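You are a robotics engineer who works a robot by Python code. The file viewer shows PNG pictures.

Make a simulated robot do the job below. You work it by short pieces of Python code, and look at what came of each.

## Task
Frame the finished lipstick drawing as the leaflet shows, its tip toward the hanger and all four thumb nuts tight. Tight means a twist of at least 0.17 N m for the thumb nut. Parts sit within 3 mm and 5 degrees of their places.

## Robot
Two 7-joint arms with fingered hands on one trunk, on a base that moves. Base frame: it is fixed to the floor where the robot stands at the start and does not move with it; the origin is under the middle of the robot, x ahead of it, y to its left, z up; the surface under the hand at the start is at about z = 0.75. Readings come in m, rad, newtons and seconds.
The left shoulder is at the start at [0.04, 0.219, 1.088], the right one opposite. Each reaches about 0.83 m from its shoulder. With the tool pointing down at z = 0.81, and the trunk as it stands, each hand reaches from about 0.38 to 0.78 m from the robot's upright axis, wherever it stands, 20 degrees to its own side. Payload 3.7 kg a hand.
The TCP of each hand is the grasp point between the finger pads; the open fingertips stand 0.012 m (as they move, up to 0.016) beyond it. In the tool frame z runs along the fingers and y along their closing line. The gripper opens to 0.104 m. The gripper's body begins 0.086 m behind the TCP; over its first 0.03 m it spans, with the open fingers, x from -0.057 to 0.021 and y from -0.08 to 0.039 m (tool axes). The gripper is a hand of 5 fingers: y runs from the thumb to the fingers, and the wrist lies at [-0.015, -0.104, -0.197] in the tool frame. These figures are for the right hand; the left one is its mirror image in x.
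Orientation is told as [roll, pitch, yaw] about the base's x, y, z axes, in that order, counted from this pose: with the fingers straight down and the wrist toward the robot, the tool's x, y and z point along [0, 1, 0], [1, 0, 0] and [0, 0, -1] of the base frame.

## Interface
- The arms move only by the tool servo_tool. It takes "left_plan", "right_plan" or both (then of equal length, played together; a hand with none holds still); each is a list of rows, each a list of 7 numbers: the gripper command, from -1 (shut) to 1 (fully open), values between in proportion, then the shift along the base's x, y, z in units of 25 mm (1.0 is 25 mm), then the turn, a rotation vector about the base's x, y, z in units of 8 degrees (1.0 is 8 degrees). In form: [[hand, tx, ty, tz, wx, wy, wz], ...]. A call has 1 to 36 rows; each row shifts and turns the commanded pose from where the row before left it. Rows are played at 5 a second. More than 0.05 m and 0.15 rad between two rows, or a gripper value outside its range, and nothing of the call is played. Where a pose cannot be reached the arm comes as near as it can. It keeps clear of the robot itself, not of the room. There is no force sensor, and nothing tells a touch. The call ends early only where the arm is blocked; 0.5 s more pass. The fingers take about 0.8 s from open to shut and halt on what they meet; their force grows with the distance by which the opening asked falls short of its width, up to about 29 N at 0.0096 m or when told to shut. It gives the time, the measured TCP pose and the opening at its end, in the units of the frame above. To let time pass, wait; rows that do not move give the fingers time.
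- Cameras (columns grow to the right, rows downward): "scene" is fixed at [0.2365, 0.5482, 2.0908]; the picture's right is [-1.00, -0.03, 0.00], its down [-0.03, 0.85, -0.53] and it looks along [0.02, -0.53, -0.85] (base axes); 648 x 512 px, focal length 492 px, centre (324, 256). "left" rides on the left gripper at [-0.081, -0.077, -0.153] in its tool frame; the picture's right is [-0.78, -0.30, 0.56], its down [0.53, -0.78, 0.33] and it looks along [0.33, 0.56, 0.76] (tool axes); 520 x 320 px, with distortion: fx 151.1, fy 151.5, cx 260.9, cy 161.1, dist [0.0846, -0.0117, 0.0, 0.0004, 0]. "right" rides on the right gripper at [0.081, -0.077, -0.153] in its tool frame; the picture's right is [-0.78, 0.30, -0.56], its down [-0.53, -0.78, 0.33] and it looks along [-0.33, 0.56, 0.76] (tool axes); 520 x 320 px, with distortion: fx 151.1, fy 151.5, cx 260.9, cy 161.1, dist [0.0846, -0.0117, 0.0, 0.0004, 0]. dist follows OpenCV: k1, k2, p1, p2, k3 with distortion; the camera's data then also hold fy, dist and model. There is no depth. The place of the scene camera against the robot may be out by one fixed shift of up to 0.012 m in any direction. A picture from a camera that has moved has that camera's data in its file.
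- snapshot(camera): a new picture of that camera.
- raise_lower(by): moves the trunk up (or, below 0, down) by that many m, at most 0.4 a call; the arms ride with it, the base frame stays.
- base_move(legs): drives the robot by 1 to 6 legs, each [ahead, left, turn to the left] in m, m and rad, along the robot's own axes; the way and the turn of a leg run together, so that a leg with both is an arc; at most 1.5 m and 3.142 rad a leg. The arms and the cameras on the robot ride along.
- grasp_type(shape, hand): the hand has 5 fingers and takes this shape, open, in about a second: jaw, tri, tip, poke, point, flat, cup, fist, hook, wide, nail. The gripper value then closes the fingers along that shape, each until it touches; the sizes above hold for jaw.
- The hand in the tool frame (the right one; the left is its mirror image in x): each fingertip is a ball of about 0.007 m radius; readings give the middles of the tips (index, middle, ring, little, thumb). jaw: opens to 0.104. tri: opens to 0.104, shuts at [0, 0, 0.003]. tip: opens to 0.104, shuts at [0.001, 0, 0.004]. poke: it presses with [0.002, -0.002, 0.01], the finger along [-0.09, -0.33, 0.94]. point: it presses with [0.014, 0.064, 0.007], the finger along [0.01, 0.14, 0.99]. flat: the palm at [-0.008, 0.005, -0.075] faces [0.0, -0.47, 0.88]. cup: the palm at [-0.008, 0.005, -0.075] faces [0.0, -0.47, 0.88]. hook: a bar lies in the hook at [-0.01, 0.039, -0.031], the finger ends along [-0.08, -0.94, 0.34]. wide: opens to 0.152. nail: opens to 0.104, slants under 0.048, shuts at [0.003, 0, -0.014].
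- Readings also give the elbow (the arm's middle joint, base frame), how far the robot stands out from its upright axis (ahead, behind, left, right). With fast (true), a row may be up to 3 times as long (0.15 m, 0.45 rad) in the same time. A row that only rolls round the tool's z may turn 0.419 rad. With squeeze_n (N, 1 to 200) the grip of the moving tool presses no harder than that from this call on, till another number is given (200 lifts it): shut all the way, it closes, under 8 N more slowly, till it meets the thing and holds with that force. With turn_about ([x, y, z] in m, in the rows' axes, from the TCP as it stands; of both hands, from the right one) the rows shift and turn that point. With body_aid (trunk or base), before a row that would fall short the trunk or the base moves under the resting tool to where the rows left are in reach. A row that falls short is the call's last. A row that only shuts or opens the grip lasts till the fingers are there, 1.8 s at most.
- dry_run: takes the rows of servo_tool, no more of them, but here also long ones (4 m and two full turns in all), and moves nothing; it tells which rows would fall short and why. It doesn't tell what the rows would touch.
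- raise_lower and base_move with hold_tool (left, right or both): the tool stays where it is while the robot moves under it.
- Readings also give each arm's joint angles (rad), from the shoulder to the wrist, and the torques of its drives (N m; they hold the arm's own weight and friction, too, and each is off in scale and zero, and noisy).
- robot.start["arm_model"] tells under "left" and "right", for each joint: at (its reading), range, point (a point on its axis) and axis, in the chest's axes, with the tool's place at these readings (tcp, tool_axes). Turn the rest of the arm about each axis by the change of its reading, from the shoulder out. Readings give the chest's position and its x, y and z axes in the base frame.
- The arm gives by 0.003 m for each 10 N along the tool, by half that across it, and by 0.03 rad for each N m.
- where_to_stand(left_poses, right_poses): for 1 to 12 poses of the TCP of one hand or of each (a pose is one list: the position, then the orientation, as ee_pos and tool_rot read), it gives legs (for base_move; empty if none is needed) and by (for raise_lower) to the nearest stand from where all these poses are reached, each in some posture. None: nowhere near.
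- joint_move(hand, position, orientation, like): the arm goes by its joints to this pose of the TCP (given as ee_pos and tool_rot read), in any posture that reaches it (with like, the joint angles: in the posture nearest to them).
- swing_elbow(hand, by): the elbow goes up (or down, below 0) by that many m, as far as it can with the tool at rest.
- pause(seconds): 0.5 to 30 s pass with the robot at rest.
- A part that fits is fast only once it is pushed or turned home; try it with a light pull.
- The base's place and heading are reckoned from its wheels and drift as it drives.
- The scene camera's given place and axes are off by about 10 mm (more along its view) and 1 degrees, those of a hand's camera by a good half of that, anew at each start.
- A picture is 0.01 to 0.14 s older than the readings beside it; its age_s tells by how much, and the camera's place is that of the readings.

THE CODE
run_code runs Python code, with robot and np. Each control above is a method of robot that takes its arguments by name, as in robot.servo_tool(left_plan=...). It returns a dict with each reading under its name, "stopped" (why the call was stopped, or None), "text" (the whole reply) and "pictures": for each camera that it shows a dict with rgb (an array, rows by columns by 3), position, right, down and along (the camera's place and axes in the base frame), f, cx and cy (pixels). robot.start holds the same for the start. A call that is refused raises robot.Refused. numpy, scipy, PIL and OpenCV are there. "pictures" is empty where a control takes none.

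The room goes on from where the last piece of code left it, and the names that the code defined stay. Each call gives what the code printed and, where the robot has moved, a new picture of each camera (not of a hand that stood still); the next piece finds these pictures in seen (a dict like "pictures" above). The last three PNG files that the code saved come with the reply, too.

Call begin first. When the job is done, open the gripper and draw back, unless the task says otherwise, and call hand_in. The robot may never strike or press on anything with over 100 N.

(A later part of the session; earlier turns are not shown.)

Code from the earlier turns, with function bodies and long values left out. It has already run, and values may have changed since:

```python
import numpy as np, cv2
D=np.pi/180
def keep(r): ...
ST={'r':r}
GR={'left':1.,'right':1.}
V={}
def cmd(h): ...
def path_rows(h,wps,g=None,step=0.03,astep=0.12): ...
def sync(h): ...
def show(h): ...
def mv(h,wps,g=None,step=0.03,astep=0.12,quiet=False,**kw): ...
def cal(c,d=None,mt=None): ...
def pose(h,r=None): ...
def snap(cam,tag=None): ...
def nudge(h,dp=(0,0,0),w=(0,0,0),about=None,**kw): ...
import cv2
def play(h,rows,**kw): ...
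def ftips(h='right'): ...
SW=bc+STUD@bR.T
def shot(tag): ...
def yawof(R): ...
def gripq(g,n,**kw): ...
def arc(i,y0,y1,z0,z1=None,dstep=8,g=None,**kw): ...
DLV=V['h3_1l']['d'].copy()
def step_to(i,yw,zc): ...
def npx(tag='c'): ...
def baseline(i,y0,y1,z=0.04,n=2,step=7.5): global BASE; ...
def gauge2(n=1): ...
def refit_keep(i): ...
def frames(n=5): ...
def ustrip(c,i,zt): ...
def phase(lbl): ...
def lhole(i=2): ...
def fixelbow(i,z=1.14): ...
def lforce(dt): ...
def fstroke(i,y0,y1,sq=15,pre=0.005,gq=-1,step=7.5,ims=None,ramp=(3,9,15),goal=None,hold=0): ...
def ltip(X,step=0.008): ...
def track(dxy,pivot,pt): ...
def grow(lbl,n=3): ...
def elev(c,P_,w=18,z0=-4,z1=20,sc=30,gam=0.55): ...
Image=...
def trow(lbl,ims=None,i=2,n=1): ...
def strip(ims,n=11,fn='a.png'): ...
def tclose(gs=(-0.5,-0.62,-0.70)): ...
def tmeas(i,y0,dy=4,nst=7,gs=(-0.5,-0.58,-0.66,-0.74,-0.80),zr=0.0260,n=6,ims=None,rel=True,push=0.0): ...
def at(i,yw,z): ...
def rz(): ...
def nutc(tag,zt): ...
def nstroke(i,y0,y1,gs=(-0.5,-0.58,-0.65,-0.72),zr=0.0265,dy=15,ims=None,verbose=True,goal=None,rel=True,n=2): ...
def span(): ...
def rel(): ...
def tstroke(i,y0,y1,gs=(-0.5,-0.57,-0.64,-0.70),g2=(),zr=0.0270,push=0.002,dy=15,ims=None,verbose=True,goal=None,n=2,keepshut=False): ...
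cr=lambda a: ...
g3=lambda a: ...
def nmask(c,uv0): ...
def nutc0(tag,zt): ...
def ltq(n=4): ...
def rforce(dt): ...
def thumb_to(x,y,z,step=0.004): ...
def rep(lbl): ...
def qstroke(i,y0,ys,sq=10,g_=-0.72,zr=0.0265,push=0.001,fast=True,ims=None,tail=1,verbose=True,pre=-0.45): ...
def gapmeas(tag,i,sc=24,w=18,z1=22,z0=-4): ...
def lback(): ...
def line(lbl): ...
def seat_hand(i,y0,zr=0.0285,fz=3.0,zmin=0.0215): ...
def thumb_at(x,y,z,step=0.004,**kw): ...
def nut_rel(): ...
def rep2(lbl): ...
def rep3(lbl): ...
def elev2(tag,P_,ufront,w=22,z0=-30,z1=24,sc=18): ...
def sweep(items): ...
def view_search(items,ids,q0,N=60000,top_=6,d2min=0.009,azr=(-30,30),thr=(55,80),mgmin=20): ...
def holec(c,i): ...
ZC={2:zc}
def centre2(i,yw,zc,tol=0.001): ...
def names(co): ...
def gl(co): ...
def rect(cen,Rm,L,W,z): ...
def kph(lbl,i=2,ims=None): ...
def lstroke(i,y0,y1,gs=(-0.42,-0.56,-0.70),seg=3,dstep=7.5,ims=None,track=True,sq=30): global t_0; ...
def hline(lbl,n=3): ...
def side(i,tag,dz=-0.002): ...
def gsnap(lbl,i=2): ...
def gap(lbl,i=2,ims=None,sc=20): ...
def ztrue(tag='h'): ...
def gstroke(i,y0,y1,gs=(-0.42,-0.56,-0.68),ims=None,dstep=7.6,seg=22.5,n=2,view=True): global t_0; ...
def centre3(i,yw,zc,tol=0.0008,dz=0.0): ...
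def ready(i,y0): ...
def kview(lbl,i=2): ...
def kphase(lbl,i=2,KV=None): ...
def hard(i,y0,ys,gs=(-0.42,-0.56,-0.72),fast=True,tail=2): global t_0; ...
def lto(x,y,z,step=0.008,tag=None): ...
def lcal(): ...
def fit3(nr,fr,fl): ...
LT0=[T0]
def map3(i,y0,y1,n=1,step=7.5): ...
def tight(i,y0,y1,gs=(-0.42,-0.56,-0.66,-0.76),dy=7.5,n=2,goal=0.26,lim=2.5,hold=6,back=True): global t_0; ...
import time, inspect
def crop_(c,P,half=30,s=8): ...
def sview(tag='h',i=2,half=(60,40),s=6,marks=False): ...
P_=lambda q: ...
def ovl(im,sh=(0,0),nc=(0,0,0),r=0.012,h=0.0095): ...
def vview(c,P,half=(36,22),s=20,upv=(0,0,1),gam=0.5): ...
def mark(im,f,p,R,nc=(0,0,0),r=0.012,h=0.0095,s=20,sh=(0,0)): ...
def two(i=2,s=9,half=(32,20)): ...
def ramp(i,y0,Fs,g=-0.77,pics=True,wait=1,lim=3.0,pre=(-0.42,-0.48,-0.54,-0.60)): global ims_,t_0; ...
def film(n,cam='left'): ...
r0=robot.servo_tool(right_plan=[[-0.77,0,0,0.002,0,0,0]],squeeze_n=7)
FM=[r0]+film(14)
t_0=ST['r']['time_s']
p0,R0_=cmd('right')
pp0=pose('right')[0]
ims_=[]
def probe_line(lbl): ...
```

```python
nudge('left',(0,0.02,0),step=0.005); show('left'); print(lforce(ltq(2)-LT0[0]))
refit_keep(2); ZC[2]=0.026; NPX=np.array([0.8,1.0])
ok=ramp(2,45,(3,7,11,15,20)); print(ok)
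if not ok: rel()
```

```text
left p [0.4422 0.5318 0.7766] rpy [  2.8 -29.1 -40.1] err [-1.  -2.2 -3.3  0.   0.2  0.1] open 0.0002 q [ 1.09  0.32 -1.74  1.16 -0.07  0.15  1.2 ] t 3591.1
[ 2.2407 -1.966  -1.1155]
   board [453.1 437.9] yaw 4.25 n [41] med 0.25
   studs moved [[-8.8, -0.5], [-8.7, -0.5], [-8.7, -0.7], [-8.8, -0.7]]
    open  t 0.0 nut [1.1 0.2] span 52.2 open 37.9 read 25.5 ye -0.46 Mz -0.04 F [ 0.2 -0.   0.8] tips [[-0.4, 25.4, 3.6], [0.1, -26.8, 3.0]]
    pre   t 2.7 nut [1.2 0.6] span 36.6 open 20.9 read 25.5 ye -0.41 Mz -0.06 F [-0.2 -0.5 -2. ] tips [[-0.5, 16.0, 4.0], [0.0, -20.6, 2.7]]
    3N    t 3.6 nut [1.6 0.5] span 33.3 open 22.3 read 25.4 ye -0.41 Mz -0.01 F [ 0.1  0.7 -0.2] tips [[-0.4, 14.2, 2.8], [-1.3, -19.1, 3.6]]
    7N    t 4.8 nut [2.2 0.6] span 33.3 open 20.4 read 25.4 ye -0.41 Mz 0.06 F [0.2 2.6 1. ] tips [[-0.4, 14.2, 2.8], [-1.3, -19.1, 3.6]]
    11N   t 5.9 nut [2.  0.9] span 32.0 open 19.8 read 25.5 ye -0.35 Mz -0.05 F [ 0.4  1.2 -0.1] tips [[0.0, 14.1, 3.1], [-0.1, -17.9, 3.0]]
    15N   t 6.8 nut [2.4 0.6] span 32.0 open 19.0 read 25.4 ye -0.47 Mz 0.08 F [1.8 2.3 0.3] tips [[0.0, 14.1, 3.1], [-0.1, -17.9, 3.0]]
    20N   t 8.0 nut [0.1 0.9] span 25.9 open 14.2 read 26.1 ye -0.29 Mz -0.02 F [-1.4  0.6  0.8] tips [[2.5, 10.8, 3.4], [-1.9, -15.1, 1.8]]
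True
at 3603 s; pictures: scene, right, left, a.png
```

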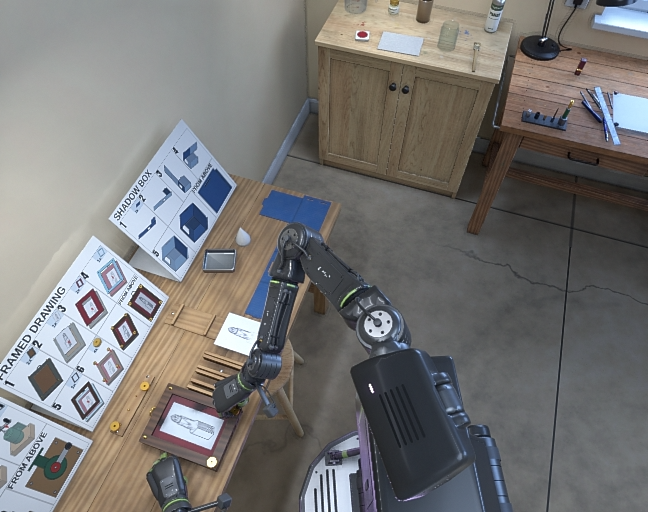

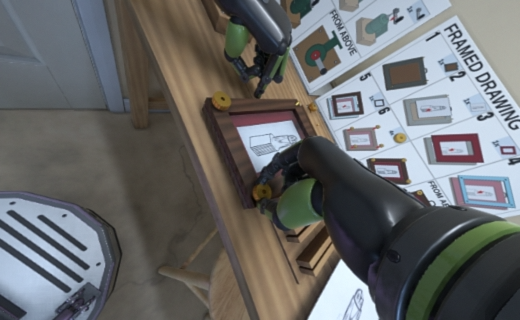

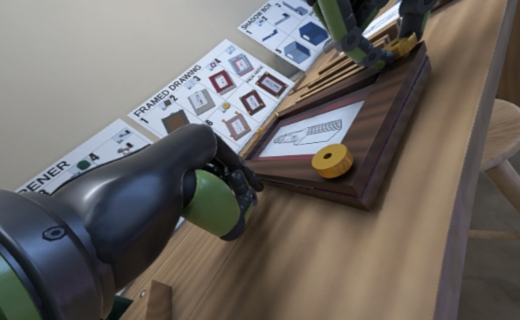

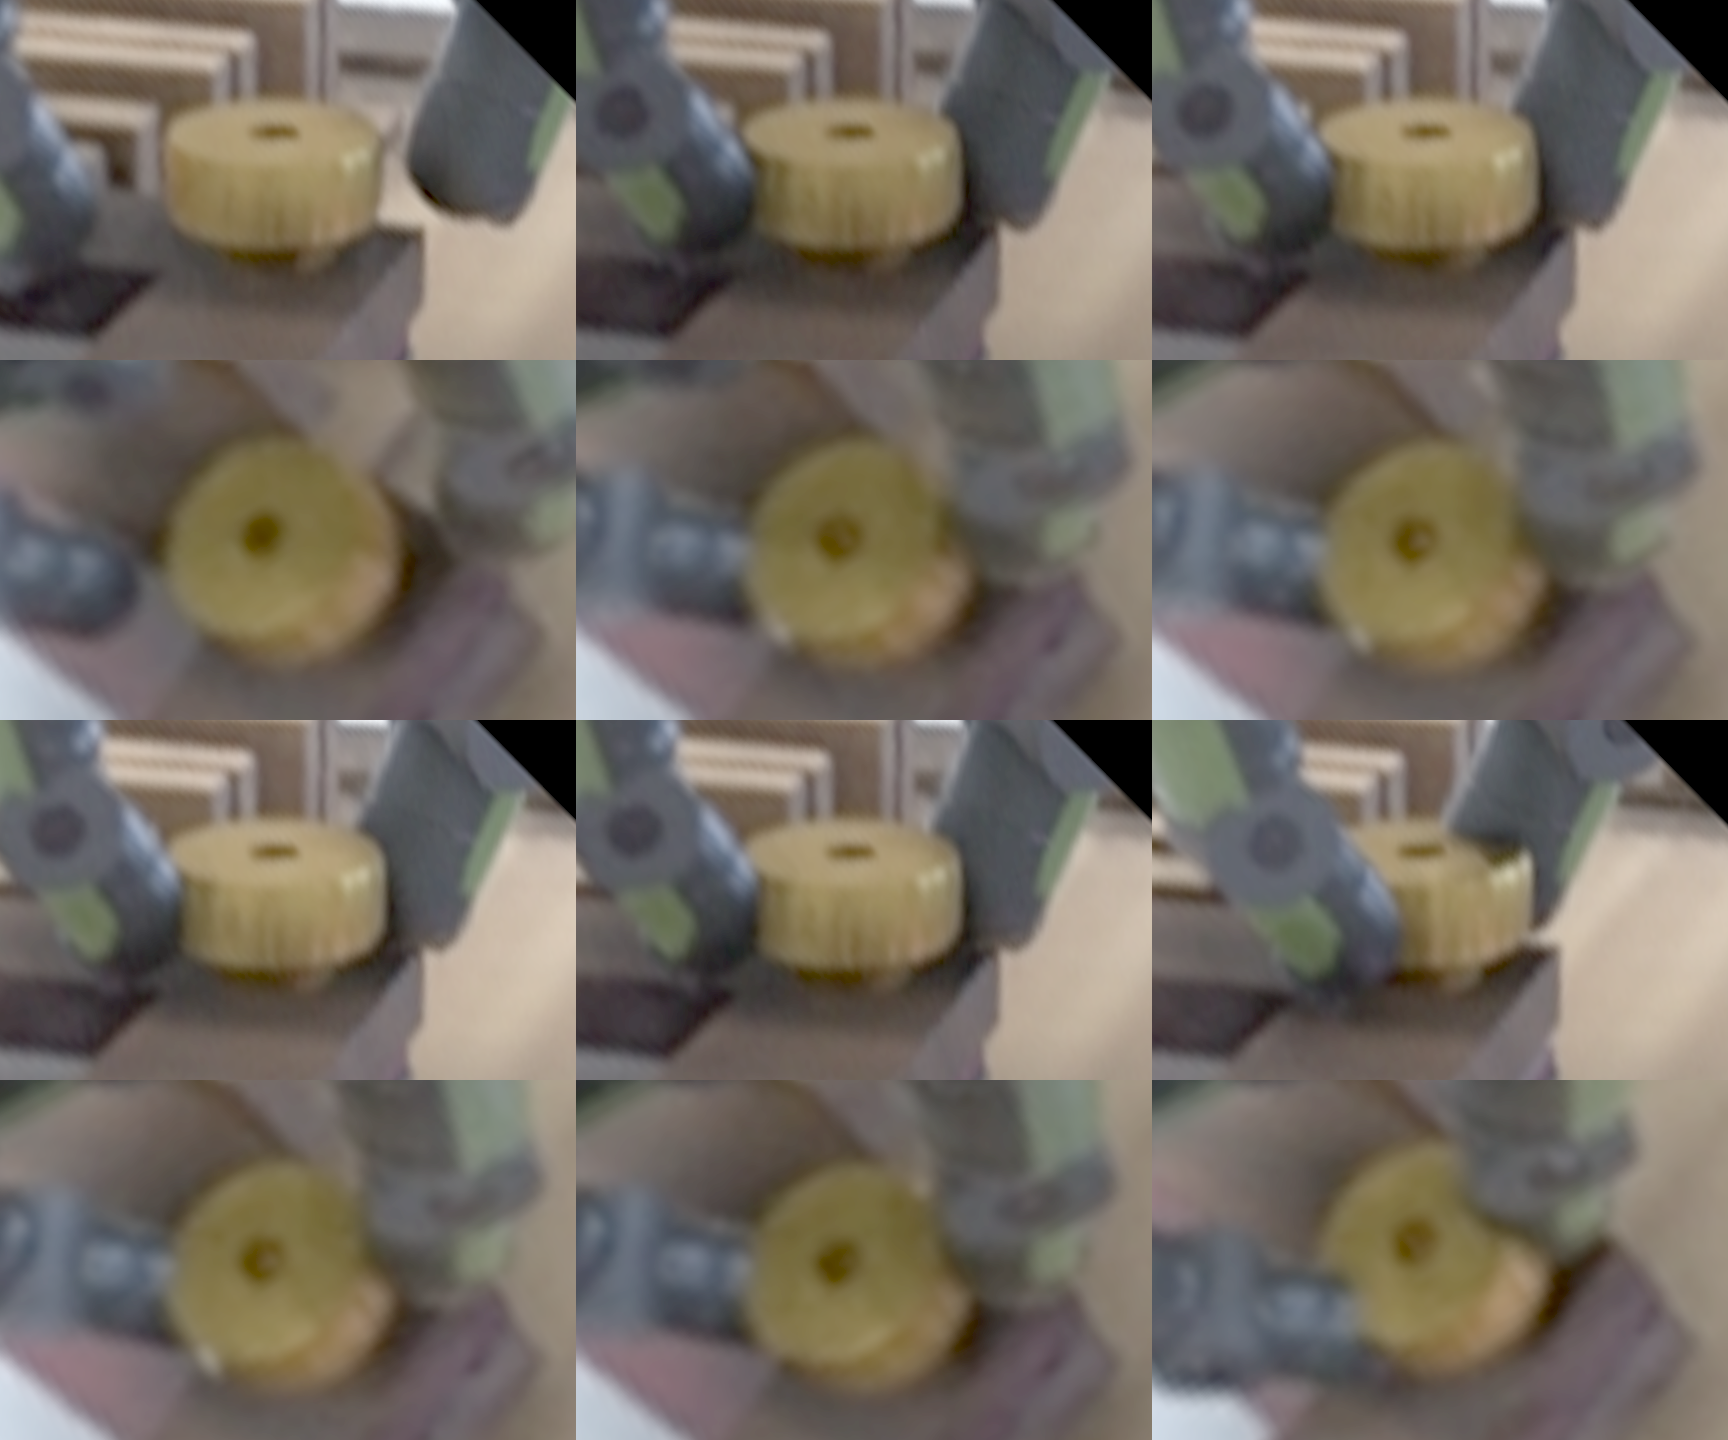

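```python
hline('now',1); rel()
step_to(2,45,0.033); step_to(2,45,0.04); baseline(2,45,0); 
arc(2,0,52.5,0.04); step_to(2,45,0.04); step_to(2,45,0.032); map3(2,45,0,1)
def twist(i,y0,y1,Fs=(7,11,15),g=-0.77,dy=7.5,n=2,goal=0.26,lim=2.5,hold=4,pre=(-0.42,-0.48,-0.54,-0.60),pics=False):
    global t_0,ims_
    n0=ready(i,y0); t_0=ST['r']['time_s']; z0=rz(); ims_=[]
    for g_ in pre: gripq(g_,1,squeeze_n=3)
    for F_ in Fs: gripq(g,1,squeeze_n=F_)
    n1,_=hline('shut',2); why='end'; M=[]; y=y0; held=None
    if pics: ims_.append(two(i))
    if np.hypot(*(n1-n0))>3 or rz()>z0+0.003: why='badgrip'
    n0=n1
    while why=='end' and y>y1+0.1:
        y2=max(y-dy,y1); arc(i,y,y2,ZC[i],dstep=7.6); y=y2; F=ftips()*1000; print('      bend %4.1f'%(F[0,0]-F[4,0]),end=''); n1,mz=hline('y%.0f'%y,n); M.append(mz)
        if pics: ims_.append(two(i))
        if np.hypot(*(n1-n0))>lim or rz()>z0+0.0035 or ST['r']['stopped']: why='drift'
        elif len(M)>1 and np.mean(M[-2:])>goal: why='goal'
    if why!='drift' and M and np.mean(M[-2:])>0.1 and hold:
        L_=[]
        for k in range(hold):
            keep(robot.pause(seconds=0.5)); L_.append(gauge2()[5])
            if np.hypot(*(npx()[0]-n0))>lim+0.7: break
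        held=np.mean(L_); print('      held',np.round(L_,2),'mean %.3f'%held)
    rel(); hline('open',2); print(why,np.round(M,2))
    if pics: strip(ims_,4)
    return why,M,held
r_=twist(2,45,0,pics=True)
```

```text
now   t 8.0 nut [-0.   1.1] span 25.9 open 14.2 read 26.1 ye -0.29 Mz -0.02 F [-1.4  0.6  0.8] tips [[2.5, 10.8, 3.4], [-1.9, -15.1, 1.8]]
baseline sd [0.403 0.439 0.335 0.239 0.06  0.08  0.052]
e [[-3.0, -3.6, -2.1, -3.5, -2.3, -1.9, -1.5], [0.2, 0.4, 0.2, -0.8, -1.0, -1.3, -1.1]] read [27.2, 27.9, 27.2, 28.1, 27.0, 27.0, 27.2]
{45.0: [-0.2, -1.7], 37.5: [0.9, -2.1], 30.0: [0.3, -2.0], 22.5: [1.1, -3.1], 15.0: [0.6, -2.8], 7.5: [1.2, -3.8], 0.0: [1.3, -3.0]}
    shut  t 5.5 nut [1.3 1.9] span 31.2 open 18.1 read 26.8 ye -0.24 Mz 0.02 F [0.5 0.4 1.5] tips [[2.7, 15.1, 3.8], [-0.9, -16.1, 3.1]]
      bend  3.0    y38   t 6.6 nut [2.3 1.3] span 31.1 open 18.5 read 27.5 ye -0.07 Mz 0.05 F [-1.2  1.3 -1.7] tips [[2.8, 14.9, 4.9], [-0.5, -16.2, 1.4]]
      bend  1.9    y30   t 7.7 nut [2.7 0.9] span 33.2 open 17.5 read 27.4 ye -0.07 Mz 0.01 F [ 0.3  1.3 -0.5] tips [[1.9, 15.4, 3.8], [0.9, -17.8, 3.5]]
      bend -1.9    y22   t 8.8 nut [3.3 1. ] span 31.8 open 16.9 read 27.6 ye 0.09 Mz 0.08 F [-0.7  1.8 -1.3] tips [[0.4, 15.1, 4.0], [2.3, -16.7, 2.7]]
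      bend -1.0    y15   t 9.9 nut [1.4 0.8] span 32.3 open 17.1 read 26.6 ye -0.20 Mz 0.08 F [ 0.2  1.9 -1.1] tips [[0.4, 15.1, 4.0], [1.4, -17.2, 3.6]]
      bend -1.0    y8    t 10.9 nut [1.9 0.8] span 32.3 open 17.1 read 26.7 ye 0.14 Mz 0.06 F [-1.2  3.7  0.4] tips [[0.4, 15.1, 4.0], [1.4, -17.2, 3.6]]
      bend  0.3    y0    t 11.9 nut [1.2 0.4] span 31.0 open 16.7 read 26.7 ye -0.21 Mz 0.02 F [-0.   5.3  1.1] tips [[0.2, 13.9, 4.1], [-0.5, -17.1, 3.0]]
    open  t 14.3 nut [ 1.4 -2.1] span 51.9 open 37.7 read 26.8 ye -0.33 Mz 0.04 F [ 0.2 -0.3 -0.2] tips [[0.4, 25.3, 3.9], [0.2, -26.6, 2.8]]
end [0.05 0.01 0.08 0.08 0.06 0.02]
at 3651 s; pictures: scene, right
```

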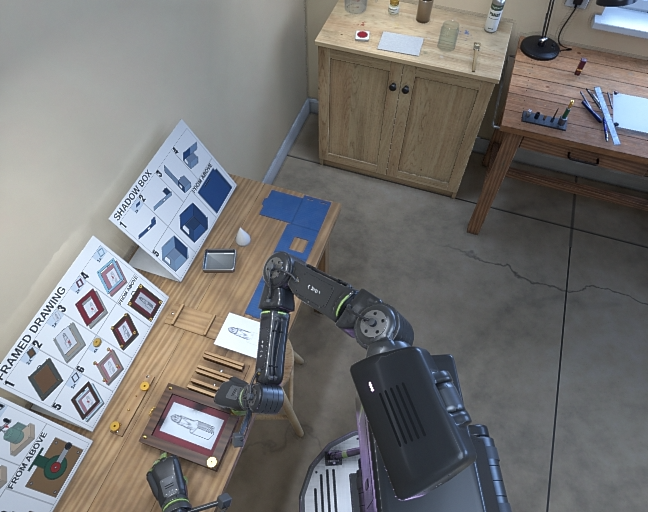

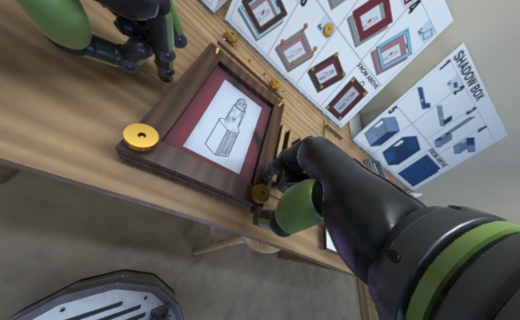

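```python
step_to(2,0,0.033); step_to(2,0,0.04); baseline(2,60,-15,n=1); arc(2,-15,67.5,0.04); step_to(2,60,0.04); step_to(2,60,0.032); map3(2,60,-15,1)
for k in range(3):
    r_=twist(2,60,-15,dy=15,n=2)
    if r_[0]!='end' or np.mean(r_[1][-2:])>0.15: break
```

```text
baseline sd [0.407 0.293 0.309 0.2   0.077 0.066 0.046]
e [[-0.8, -0.7, -1.0, -3.3, -2.3, -3.2, -1.8, -2.8, -2.3, -1.5, -1.7], [-0.2, -0.2, -0.3, 0.1, -0.7, 0.1, 0.4, 2.3, 1.2, 1.1, 1.6]] read [27.3, 27.3, 28.3, 28.0, 27.9, 27.4, 28.8, 27.4, 28.1, 26.7, 26.5]
{60.0: [1.0, -2.6], 52.5: [1.0, -2.6], 45.0: [0.2, -2.5], 37.5: [0.7, -3.2], 30.0: [-0.6, -2.9], 22.5: [0.6, -3.8], 15.0: [-0.1, -2.6], 7.5: [0.8, -3.2], 0.0: [1.1, -2.2], -7.5: [1.4, -2.4], -15.0: [1.7, -2.4]}
    shut  t 5.4 nut [4.6 1. ] span 25.1 open 17.6 read 26.0 ye -0.17 Mz 0.00 F [ 2.9 -1.4 -1.8] tips [[2.2, 12.1, 2.7], [-1.2, -13.0, 1.6]]
    open  t 7.8 nut [2.5 0.9] span 51.6 open 36.3 read 25.5 ye -0.11 Mz 0.04 F [-0.1 -1.1 -1.9] tips [[0.2, 25.2, 4.5], [0.0, -26.4, 2.8]]
badgrip []
at 3690 s; pictures: scene, right
```

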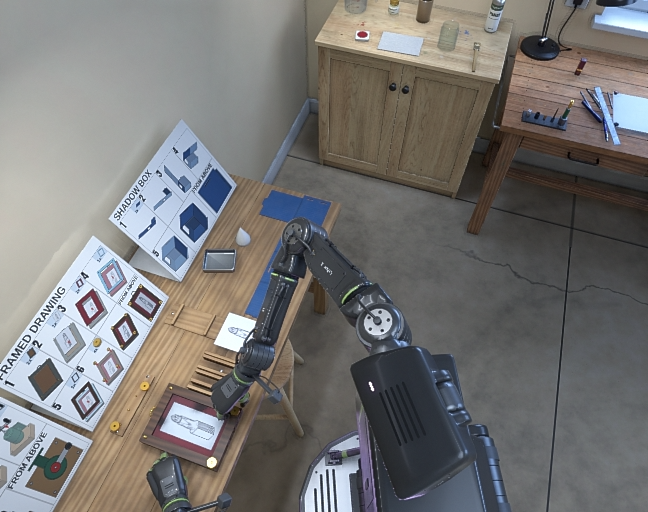

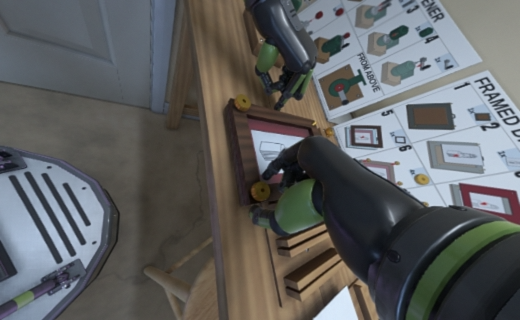

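```python
for k in range(3):
    r_=twist(2,60,-15,Fs=(6,9),dy=15,n=2)
    if r_[0]!='end' or np.mean(r_[1][-2:])>0.13: break
```

```text
shut  t 5.2 nut [2.3 0.7] span 35.1 open 21.1 read 26.7 ye 0.01 Mz -0.01 F [ 1.2 -1.  -1.8] tips [[-0.1, 15.6, 4.0], [0.0, -19.5, 2.5]]
      bend  1.9    y45   t 6.7 nut [1.  1.2] span 33.9 open 19.7 read 26.8 ye -0.46 Mz 0.02 F [ 0.8 -0.1 -0.4] tips [[1.0, 16.2, 3.2], [-0.9, -17.7, 2.9]]
      bend -0.9    y30   t 8.1 nut [1.3 1.4] span 34.0 open 19.9 read 26.7 ye -0.25 Mz 0.02 F [ 0.3 -0.  -1.9] tips [[0.2, 15.9, 3.5], [1.1, -18.1, 2.3]]
      bend  1.0    y15   t 9.5 nut [0.5 1.5] span 28.2 open 17.3 read 27.2 ye -0.37 Mz 0.01 F [1.  0.6 1.7] tips [[1.5, 13.3, 3.3], [-0.4, -14.9, 2.0]]
      bend  1.0    y0    t 10.9 nut [1.4 0.9] span 27.3 open 16.4 read 27.4 ye -0.10 Mz 0.03 F [-0.9 -0.1 -1.8] tips [[1.7, 12.2, 3.0], [0.1, -15.1, 3.4]]
      bend  0.5    y-15  t 12.3 nut [1.1 0.9] span 29.4 open 17.1 read 26.4 ye -0.17 Mz -0.05 F [0.2 1.9 0.9] tips [[0.6, 12.8, 3.0], [-0.6, -16.6, 3.2]]
    open  t 14.9 nut [0.3 0.1] span 51.0 open 35.2 read 26.5 ye -0.29 Mz 0.05 F [ 0.2 -0.6  0.2] tips [[-0.2, 25.1, 3.4], [0.2, -25.9, 2.9]]
end [ 0.02  0.02  0.01  0.03 -0.05]
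    shut  t 5.4 nut [1.3 2.5] span 27.1 open 17.7 read 26.4 ye -0.22 Mz 0.09 F [-0.1 -1.5 -1.5] tips [[0.1, 13.2, 3.1], [-0.9, -13.9, 2.2]]
      bend  0.3    y45   t 6.8 nut [-0.5  3. ] span 27.5 open 17.2 read 26.5 ye -0.41 Mz -0.02 F [ 0.4 -1.4 -1.1] tips [[0.1, 13.2, 3.1], [-0.2, -14.3, 2.4]]
      bend  0.3    y30   t 8.1 nut [1.1 3. ] span 25.0 open 17.5 read 27.9 ye -0.53 Mz 0.03 F [-0.4 -2.7 -2.9] tips [[1.6, 12.9, 2.9], [0.6, -12.1, 1.7]]
      bend  4.0    y15   t 9.4 nut [0.9 2.2] span 26.4 open 15.9 read 28.2 ye -0.32 Mz 0.07 F [-1.2 -2.4 -2.6] tips [[1.6, 12.9, 2.9], [-2.4, -13.5, 1.4]]
      bend  2.7    y0    t 10.6 nut [0.9 2. ] span 27.7 open 15.7 read 27.7 ye 0.13 Mz 0.09 F [1.8 1.4 1. ] tips [[1.6, 12.9, 2.9], [-1.1, -14.8, 2.3]]
      bend  2.1    y-15  t 11.8 nut [-0.4  2.2] span 26.7 open 15.4 read 26.6 ye -0.11 Mz 0.15 F [2.5 0.7 0.2] tips [[1.0, 11.9, 3.0], [-1.1, -14.8, 2.3]]
      held [0.08 0.1  0.01 0.06] mean 0.062
    open  t 16.2 nut [-1.2  0.5] span 51.1 open 39.2 read 26.8 ye -0.11 Mz 0.01 F [-0.  -0.   0.5] tips [[0.3, 25.0, 4.0], [-1.7, -26.1, 1.9]]
end [-0.02  0.03  0.07  0.09  0.15]
    shut  t 4.8 nut [-0.2  1.4] span 32.3 open 18.7 read 27.6 ye -0.45 Mz 0.06 F [-0.5 -2.1 -2.5] tips [[-0.6, 15.1, 4.1], [0.2, -17.2, 2.5]]
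      bend  1.6    y45   t 6.1 nut [-1.5  2. ] span 32.2 open 18.5 read 27.7 ye -0.40 Mz 0.05 F [-0.1 -0.5  0.5] tips [[-0.6, 15.3, 4.2], [0.0, -16.9, 3.2]]
      bend -0.2    y30   t 7.4 nut [-0.6  2. ] span 32.5 open 19.3 read 25.4 ye -0.25 Mz 0.05 F [ 0.4 -1.9 -0.2] tips [[-0.6, 15.3, 4.2], [-0.4, -17.2, 3.4]]
      bend -0.2    y15   t 8.7 nut [0.2 1.3] span 32.5 open 19.3 read 25.7 ye -0.44 Mz 0.05 F [ 0.1 -1.3 -1.6] tips [[-0.6, 15.3, 4.2], [-0.4, -17.2, 3.4]]
      bend  0.6    y0    t 10.0 nut [-0.9  1.3] span 32.5 open 19.3 read 27.1 ye -0.16 Mz 0.04 F [ 1.   0.4 -1.7] tips [[0.6, 14.4, 4.0], [-1.3, -18.1, 2.8]]
      bend  1.7    y-15  t 11.3 nut [-1.4  1.6] span 33.9 open 17.0 read 27.2 ye 0.18 Mz 0.11 F [ 2.   0.2 -0.2] tips [[0.3, 17.4, 4.3], [-1.4, -16.5, 3.0]]
    open  t 13.9 nut [-1.   1.2] span 51.2 open 36.0 read 27.8 ye 0.06 Mz 0.01 F [0.1 0.1 0.5] tips [[-0.3, 25.3, 3.5], [-0.1, -25.9, 3.9]]
end [0.05 0.05 0.05 0.04 0.11]
at 3746 s; pictures: scene, right
```

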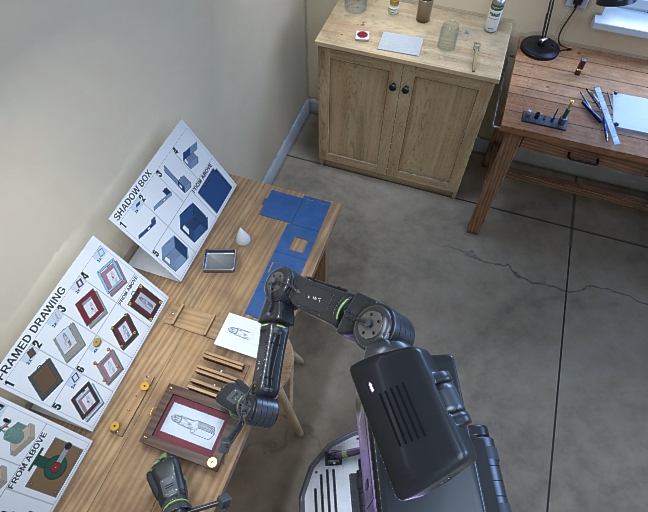

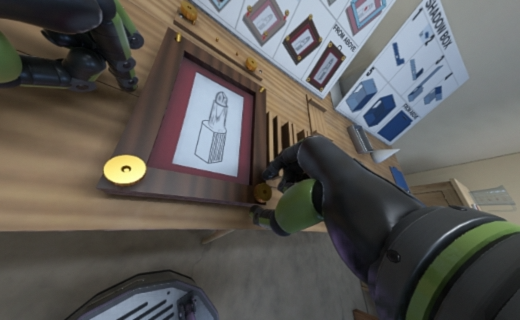

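```python
step_to(2,-15,0.031); arc(2,-15,45,0.031); step_to(2,45,ZC[2])
def avgl(tag='h',n=6):
    acc=[]
    for k in range(n): snap('left',tag+'l'); acc.append(np.asarray(V[tag+'l']['rgb']).astype(np.float32))
    V[tag+'l']['rgb']=np.mean(acc,0); V[tag+'l']['d']=DLV.copy(); return cal(tag+'l')
cl_=avgl(); im,f=vview(cl_,SW[2]+[0,0,0.022],half=(25,16),s=24,gam=0.8); Image.fromarray(im).save('/tmp/a.png')
```

```text
code445:9: RuntimeWarning: invalid value encountered in power
  im=cv2.remap(np.asarray(c['rgb']),mp[0],mp[1],cv2.INTER_CUBIC); im=(255*(im/255.)**gam).astype(np.uint8)
code445:9: RuntimeWarning: invalid value encountered in cast
  im=cv2.remap(np.asarray(c['rgb']),mp[0],mp[1],cv2.INTER_CUBIC); im=(255*(im/255.)**gam).astype(np.uint8)
at 3749 s; pictures: scene, right, a.png
```

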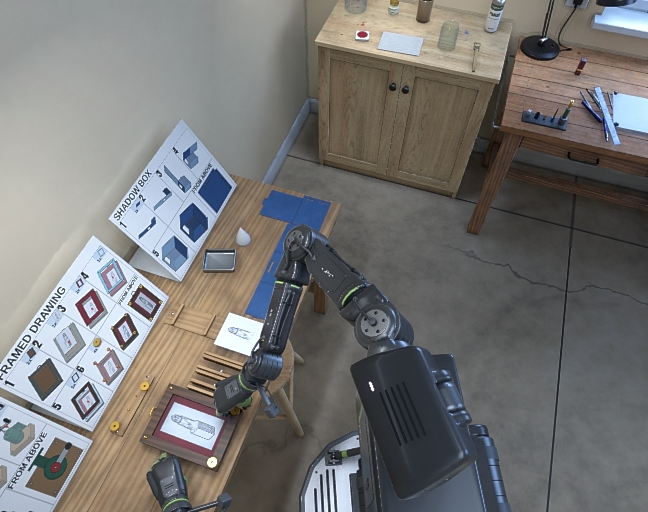

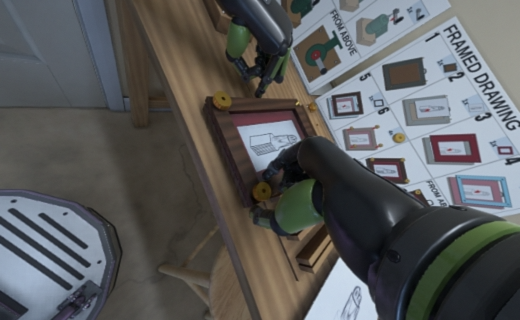

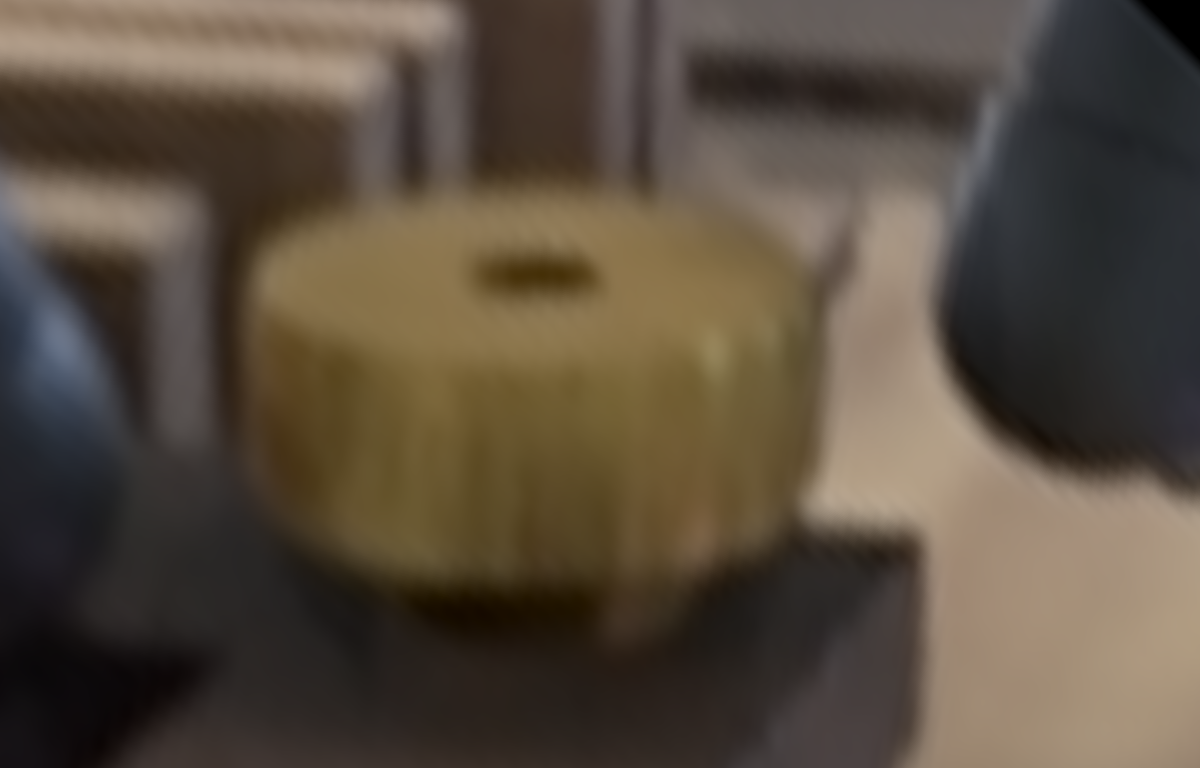

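```python
def nstate(lbl,i=2,n=4,ims=None):
    c=avgl('n',n); s=20; P=SW[i]+[0,0,0.022]; V['nl']['rgb']=np.clip(V['nl']['rgb'],0,255); im,f=vview(c,P,half=(25,18),s=s,gam=1.0); im=im.astype(np.float32)
    yl=((im[...,1]>1.35*im[...,2])&(im[...,0]>im[...,1])&(im[...,1]>0.72*im[...,0])).astype(np.uint8); yl=cv2.morphologyEx(yl,cv2.MORPH_OPEN,np.ones((31,31)))
    g=cv2.GaussianBlur(im[...,:2].mean(2),(0,0),4); bg=cv2.morphologyEx(g,cv2.MORPH_CLOSE,np.ones((61,61))); d=(bg-g); e=f(SW[i]+[0,0,0.0273]); yy,xx=np.mgrid[:g.shape[0],:g.shape[1]]
    ylc=cv2.erode(cv2.morphologyEx(yl,cv2.MORPH_CLOSE,np.ones((61,61))),np.ones((41,41)))>0
    d=d*ylc*(np.abs(yy-e[1])<5*s)*(np.abs(xx-e[0])<9*s); dd=cv2.GaussianBlur(d,(0,0),sigmaX=20,sigmaY=6); hy,hx=np.unravel_index(dd.argmax(),dd.shape)
    w=np.maximum(d-0.3*d[hy,hx],0)*(np.abs(yy-hy)<1.6*s)*(np.abs(xx-hx)<4*s); hx=(w*xx).sum()/w.sum(); hy=(w*yy).sum()/w.sum()
    el=np.arcsin((c['position'][2]-P[2])/np.linalg.norm(c['position']-P)); a=np.linspace(-60,60,361); zs=np.linspace(1.8,7.5,20); Rn=11.9
    X=hx+s*Rn*np.sin(a*D)[None]*(1+0.055*np.cos(a*D))[None]+0*zs[:,None]; Y=hy+s*(Rn*np.cos(a*D)[None]*np.sin(el)+zs[:,None]*np.cos(el))
    u=cv2.remap(im[...,:2].mean(2),X.astype(np.float32),Y.astype(np.float32),cv2.INTER_LINEAR); L_=np.log(u+5); L_=L_-cv2.GaussianBlur(L_,(0,0),sigmaX=25,sigmaY=0.1); pr=L_.mean(0)*100; out=[]
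    for lo,hi in ((-60,-20),(-20,20),(20,60)): m=(a>=lo)&(a<hi); out.append((pr[m]*np.exp(-2j*np.pi*a[m]/20)).mean())
    x0=int(hx+NEX[0]*s); x1=int(hx+NEX[1]*s); prof=im[:,x0:x1].mean((1,2)); gq=-np.gradient(prof); k=np.abs(np.arange(len(prof))-hy-11*s)<3*s; y_=np.argmax(gq*k); ww=np.maximum(gq-0.3*gq[y_],0)*(np.abs(np.arange(len(prof))-y_)<1.2*s); ye=(ww*np.arange(len(prof))).sum()/ww.sum()
    h=(ye-hy)/s/np.cos(el); print('   %-7s hole %.2f %.2f  height %.2f  phase'%(lbl,hx/s,hy/s,h),' '.join('%5.1f(%.1f)'%(-np.angle(z)/2/np.pi*20,abs(z)) for z in out))
    if ims is not None:
        v=np.clip(im*1.4,0,255).astype(np.uint8); cv2.circle(v,(int(hx),int(hy)),3,(255,0,0),-1); cv2.line(v,(x0,int(ye)),(x1,int(ye)),(255,0,0),1); cv2.putText(v,lbl,(10,40),cv2.FONT_HERSHEY_SIMPLEX,1.3,(255,0,0),2); ims.append(cv2.resize(v,None,fx=0.45,fy=0.45,interpolation=cv2.INTER_AREA))
    return h,out
NEX=(12.8,14.8); KI=[]
_vv=vview
nstate('a',ims=KI); nstate('a2')
def home(i,y=45):
    yc=yawof(cmd('right')[1]); step_to(i,yc,ZC[i]+0.004); arc(i,yc,y,ZC[i]+0.004); step_to(i,y,ZC[i])
for k in range(2):
    r_=twist(2,45,0,Fs=(6,10),dy=45,n=2,hold=0); home(2); nstate('s%d'%k,ims=KI)
strip(KI,3)
```

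```text
a       hole 22.37 13.47  height 11.11  phase  -3.3(0.8)   0.1(1.2)   8.2(0.7)
   a2      hole 22.37 13.47  height 11.11  phase  -3.6(0.8)   0.2(1.2)   8.4(0.6)
    shut  t 9.5 nut [0.8 1.5] span 36.0 open 20.2 read 26.9 ye -0.24 Mz 0.02 F [-0.  -1.7 -0.8] tips [[-0.2, 18.2, 3.9], [-0.2, -17.8, 3.0]]
      bend -1.0    y0    t 11.8 nut [0.7 0.7] span 35.8 open 21.9 read 26.5 ye -0.10 Mz -0.07 F [0.  1.1 1.4] tips [[-0.1, 16.7, 4.4], [0.9, -19.1, 2.1]]
    open  t 13.4 nut [0.9 0.4] span 50.5 open 36.6 read 27.6 ye -0.10 Mz -0.03 F [ 0.  -0.3 -0. ] tips [[-0.8, 25.1, 3.8], [-0.1, -25.4, 2.6]]
end [-0.07]
   s0      hole 22.53 13.53  height 11.12  phase   3.9(0.2)   1.5(1.4)  -9.1(0.4)
    shut  t 5.5 nut [0.6 2.2] span 31.8 open 20.0 read 26.8 ye -0.41 Mz 0.01 F [-0.2 -0.3 -0.9] tips [[0.1, 16.5, 4.3], [0.2, -15.3, 3.4]]
      bend  1.7    y0    t 7.8 nut [1. 2.] span 31.7 open 19.5 read 26.6 ye -0.50 Mz 0.18 F [-0.7 -0.9  2.7] tips [[-0.2, 16.1, 4.2], [-1.9, -15.6, 2.0]]
    open  t 10.2 nut [1.2 1.6] span 52.1 open 37.8 read 26.2 ye -0.50 Mz 0.04 F [ 1.3 -0.6  1.4] tips [[-0.2, 25.7, 4.1], [0.2, -26.4, 2.5]]
end [0.18]
   s1      hole 22.28 13.51  height 11.08  phase  -8.1(1.0)  -9.1(1.4)  -2.1(0.3)
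at 3785 s; pictures: scene, a.png
```

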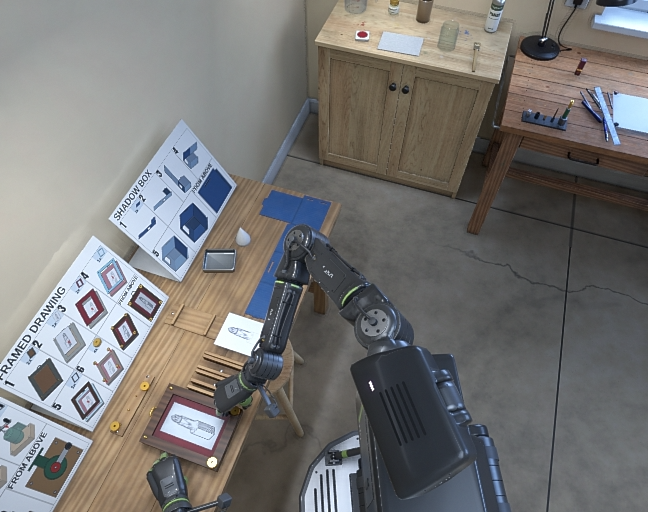

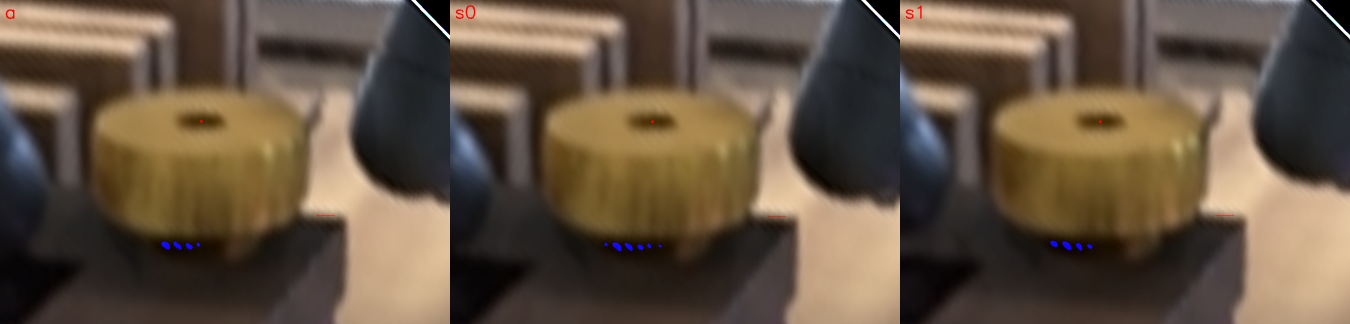

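```python
def twist2(i,y0,y1,Fs=(6,10,13),g=-0.77,dstep=7.6,n=4,pre=(-0.42,-0.48,-0.54,-0.60),lim=3.5):
    global t_0
    n0=ready(i,y0); t_0=ST['r']['time_s']; z0=rz()
    for g_ in pre: gripq(g_,1,squeeze_n=3)
    for F_ in Fs: gripq(g,1,squeeze_n=F_)
    n1,_=hline('shut',1); why='end'; M=[]
    if np.hypot(*(n1-n0))>3.5 or rz()>z0+0.0035: why='badgrip'
    else:
        n0=n1; k=int(np.ceil(abs(y1-y0)/dstep)); rows=path_rows('right',[at(i,y0+(y1-y0)*j/k,ZC[i]) for j in range(1,k+1)],GR['right'],0.03,0.445); play('right',rows,**({'fast':True} if dstep>8.4 else {}))
        for j in range(n):
            if j: keep(robot.pause(seconds=0.5))
            F=ftips()*1000; print('   bend %4.1f'%(F[0,0]-F[4,0]),end=''); n1,mz=hline('end',1); M.append(mz)
            if np.hypot(*(n1-n0))>lim or rz()>z0+0.0035 or ST['r']['stopped']: why='drift'; break
    rel(); print('  ',why,np.round(M,2),'mean %.3f'%np.mean(M) if M else ''); return why,M
KI=[]
for k in range(3):
    r_=twist2(2,45,0); home(2); nstate('t%d'%k,ims=KI)
    if r_[0]!='end': break
strip(KI,3)
```

```text
shut  t 5.6 nut [0.4 2. ] span 31.3 open 18.1 read 26.6 ye -0.30 Mz 0.06 F [-0.3  0.3 -0.2] tips [[1.2, 15.7, 3.6], [0.6, -15.6, 2.6]]
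   bend  3.9    end   t 7.2 nut [1.2 1. ] span 32.3 open 18.0 read 26.7 ye -0.04 Mz 0.16 F [-2.7 -0.8 -1. ] tips [[1.2, 15.7, 3.6], [-2.7, -16.6, 3.1]]
   bend  2.1    end   t 7.7 nut [1.5 0.7] span 32.6 open 18.0 read 26.7 ye -0.16 Mz 0.11 F [-1.2 -0.1  0.2] tips [[1.2, 15.7, 3.6], [-0.9, -16.9, 2.8]]
   bend  2.1    end   t 8.2 nut [1.7 1. ] span 32.6 open 18.0 read 26.7 ye -0.10 Mz 0.15 F [-1.4  0.4  0.5] tips [[1.2, 15.7, 3.6], [-0.9, -16.9, 2.8]]
   bend  2.1    end   t 8.7 nut [2.  0.8] span 32.6 open 17.3 read 26.6 ye -0.10 Mz 0.11 F [-0.9  0.5  0.6] tips [[1.2, 15.7, 3.6], [-0.9, -16.9, 2.8]]
   end [0.16 0.11 0.15 0.11] mean 0.133
   t0      hole 22.30 13.68  height 11.03  phase  -6.0(1.4)  -4.7(0.4)   8.4(1.3)
    shut  t 5.4 nut [1.3 1.9] span 32.3 open 19.4 read 26.5 ye -0.29 Mz 0.04 F [ 0.4  0.  -0.7] tips [[1.2, 16.8, 3.2], [0.3, -15.5, 3.8]]
   bend  5.9    end   t 7.1 nut [0.6 0.2] span 31.6 open 19.4 read 27.4 ye -0.04 Mz 0.18 F [1.2 1.9 2.7] tips [[2.2, 15.0, 3.3], [-3.7, -16.6, 3.2]]
   bend -1.5    end   t 7.6 nut [4.8 0. ] span 32.2 open 19.9 read 26.9 ye -0.16 Mz 0.16 F [3.9 2.3 1.2] tips [[-0.4, 15.5, 2.9], [1.1, -16.7, 3.1]]
   drift [0.18 0.16] mean 0.170
   t1      hole 20.26 14.67  height 11.31  phase  -8.4(2.5)   6.7(1.3)   3.5(0.0)
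at 3816 s; pictures: scene, a.png
```

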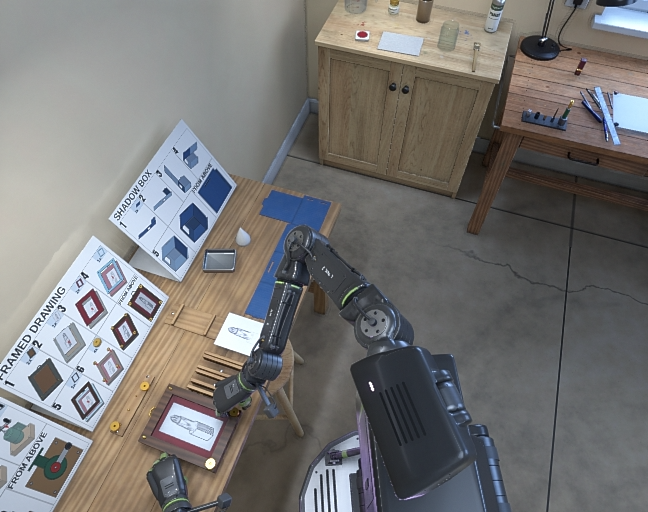

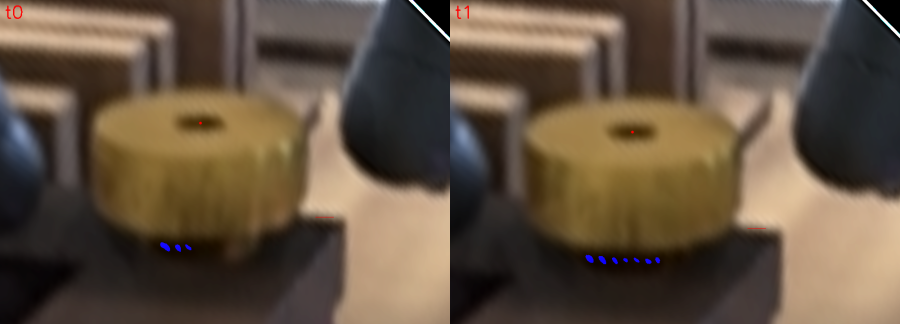

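```python
mv('right',[at(2,45,0.06)],step=0.008,quiet=True); refit_keep(2); keep(robot.grasp_type(shape='tri',hand='right')); GR['right']=1; gripq(-0.3,1); keep(robot.pause(seconds=1.0)); print(ftips()*1000)
ZC[2]=0.0265; NPX=np.array([1.0,1.5])
ok=ramp(2,45,(3,8,13,19,26),g=-0.85); print(ok); print(ftips()*1000); rel()
```

```text
board [453.8 440.6] yaw 3.24 n [44] med 0.2
   studs moved [[2.0, 1.1], [-0.4, 0.9], [-0.6, 4.3], [1.8, 4.5]]
[[  9.1  24.3   3.8]
 [ -8.7  25.3   3.8]
 [-26.3  -7.4 -55.7]
 [-35.5  -8.2 -62.3]
 [ -0.1 -25.7   2.7]]
Traceback (most recent call last):
  File "code460", line 3, in <module>
    ok=ramp(2,45,(3,8,13,19,26),g=-0.85); print(ok); print(ftips()*1000); rel()
  File "code447", line 3, in ramp
    n0=ready(i,y0); t_0=ST['r']['time_s']; z0=rz(); hline('open',1); ims_=[two(i)] if pics else []; ok=True
  File "code418", line 12, in ready
    if rz()>0.038: mv('right',[at(i,yc,0.046)],step=0.006,quiet=True); centre3(i,yc,0.046,0.002,0.046-zc)
                                                                       ~~~~~~~^^^^^^^^^^^^^^^^^^^^^^^^^^^
  File "code418", line 4, in centre3
    snap('right','c'); nt,n_=nutc('c',-0.002+dz); e=(cmd('right')[1]@np.r_[nt[:2]-NPX/1000,0])[:2]; assert 220<n_<420 and np.linalg.norm(e)<0.009,('lost the nut',e,n_)
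                                                                                                           ^^^^^^^^^^^^^^^^^^^^^^^^^^^^^^^^^^^^^^
AssertionError: ('lost the nut', array([0.0012, 0.0019]), np.int32(219))
at 3822 s; pictures: scene, right
```

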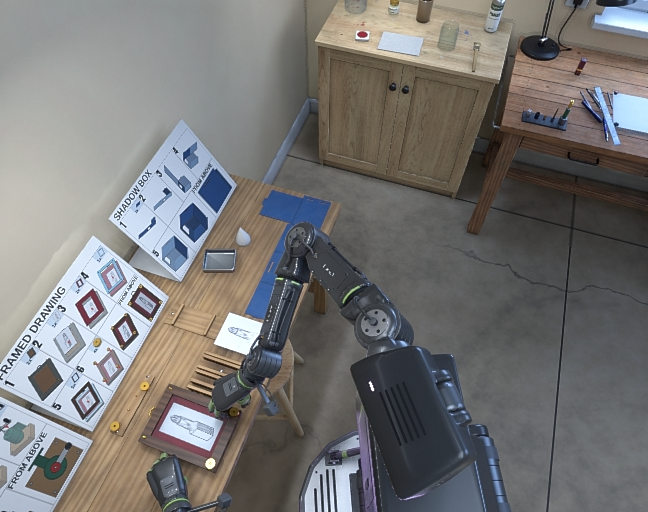

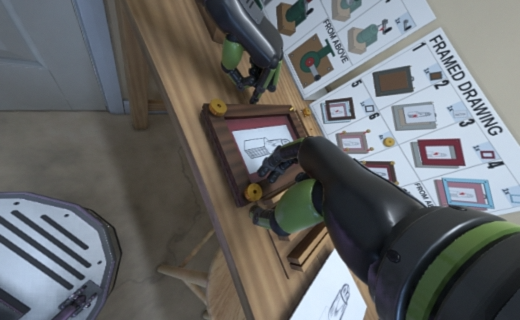

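```python
_src=inspect.getsource(centre3).replace('220<n_<420','170<n_<420'); exec(_src)
nudge('left',(-0.004,0.006,0.002),step=0.005)
ok=ramp(2,45,(3,8,13,19,26),g=-0.85); print(ok); print(ftips()*1000); rel()
```

```text
open  t 0.0 nut [1.3 0.7] span 50.0 open 36.8 read 26.9 ye -0.24 Mz 0.06 F [-0.4 -0.3 -1.5] tips [[9.1, 24.3, 3.8], [-0.1, -25.7, 2.7]]
    pre   t 3.4 nut [1.1 1.7] span 36.6 open 20.9 read 26.9 ye -0.18 Mz 0.02 F [-0.1 -1.  -1.5] tips [[8.8, 17.9, 4.1], [0.4, -18.7, 3.3]]
    3N    t 4.6 nut [1.7 1.9] span 33.6 open 16.9 read 26.9 ye -0.18 Mz -0.02 F [0.3 0.9 0. ] tips [[9.2, 16.8, 3.7], [-0.3, -16.8, 3.1]]
    8N    t 5.7 nut [1.9 1.5] span 33.6 open 14.2 read 27.2 ye -0.18 Mz 0.12 F [ 0.8  0.8 -1. ] tips [[9.2, 16.8, 3.7], [-0.3, -16.8, 3.1]]
    13N   t 6.8 nut [1.7 2. ] span 31.7 open 13.9 read 27.2 ye -0.18 Mz -0.02 F [ 0.3  0.8 -0.5] tips [[8.8, 15.5, 4.2], [-0.1, -16.2, 3.0]]
    19N   t 7.9 nut [1.3 2.4] span 31.7 open 15.0 read 26.8 ye -0.18 Mz 0.07 F [ 1.   0.8 -2.1] tips [[8.8, 15.5, 4.2], [-0.1, -16.2, 3.0]]
    26N   t 9.0 nut [1.6 2.4] span 31.0 open 13.4 read 26.9 ye -0.18 Mz 0.03 F [ 1.  -0.7 -4.5] tips [[8.8, 15.5, 4.2], [-0.3, -15.5, 3.6]]
True
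[[  8.8  15.5   4.2]
 [ -8.9  12.9   4.1]
 [-25.6  -3.5 -65.1]
 [-36.6  -4.5 -70.3]
 [ -0.3 -15.5   3.6]]
at 3837 s; pictures: scene, right, left, a.png
```

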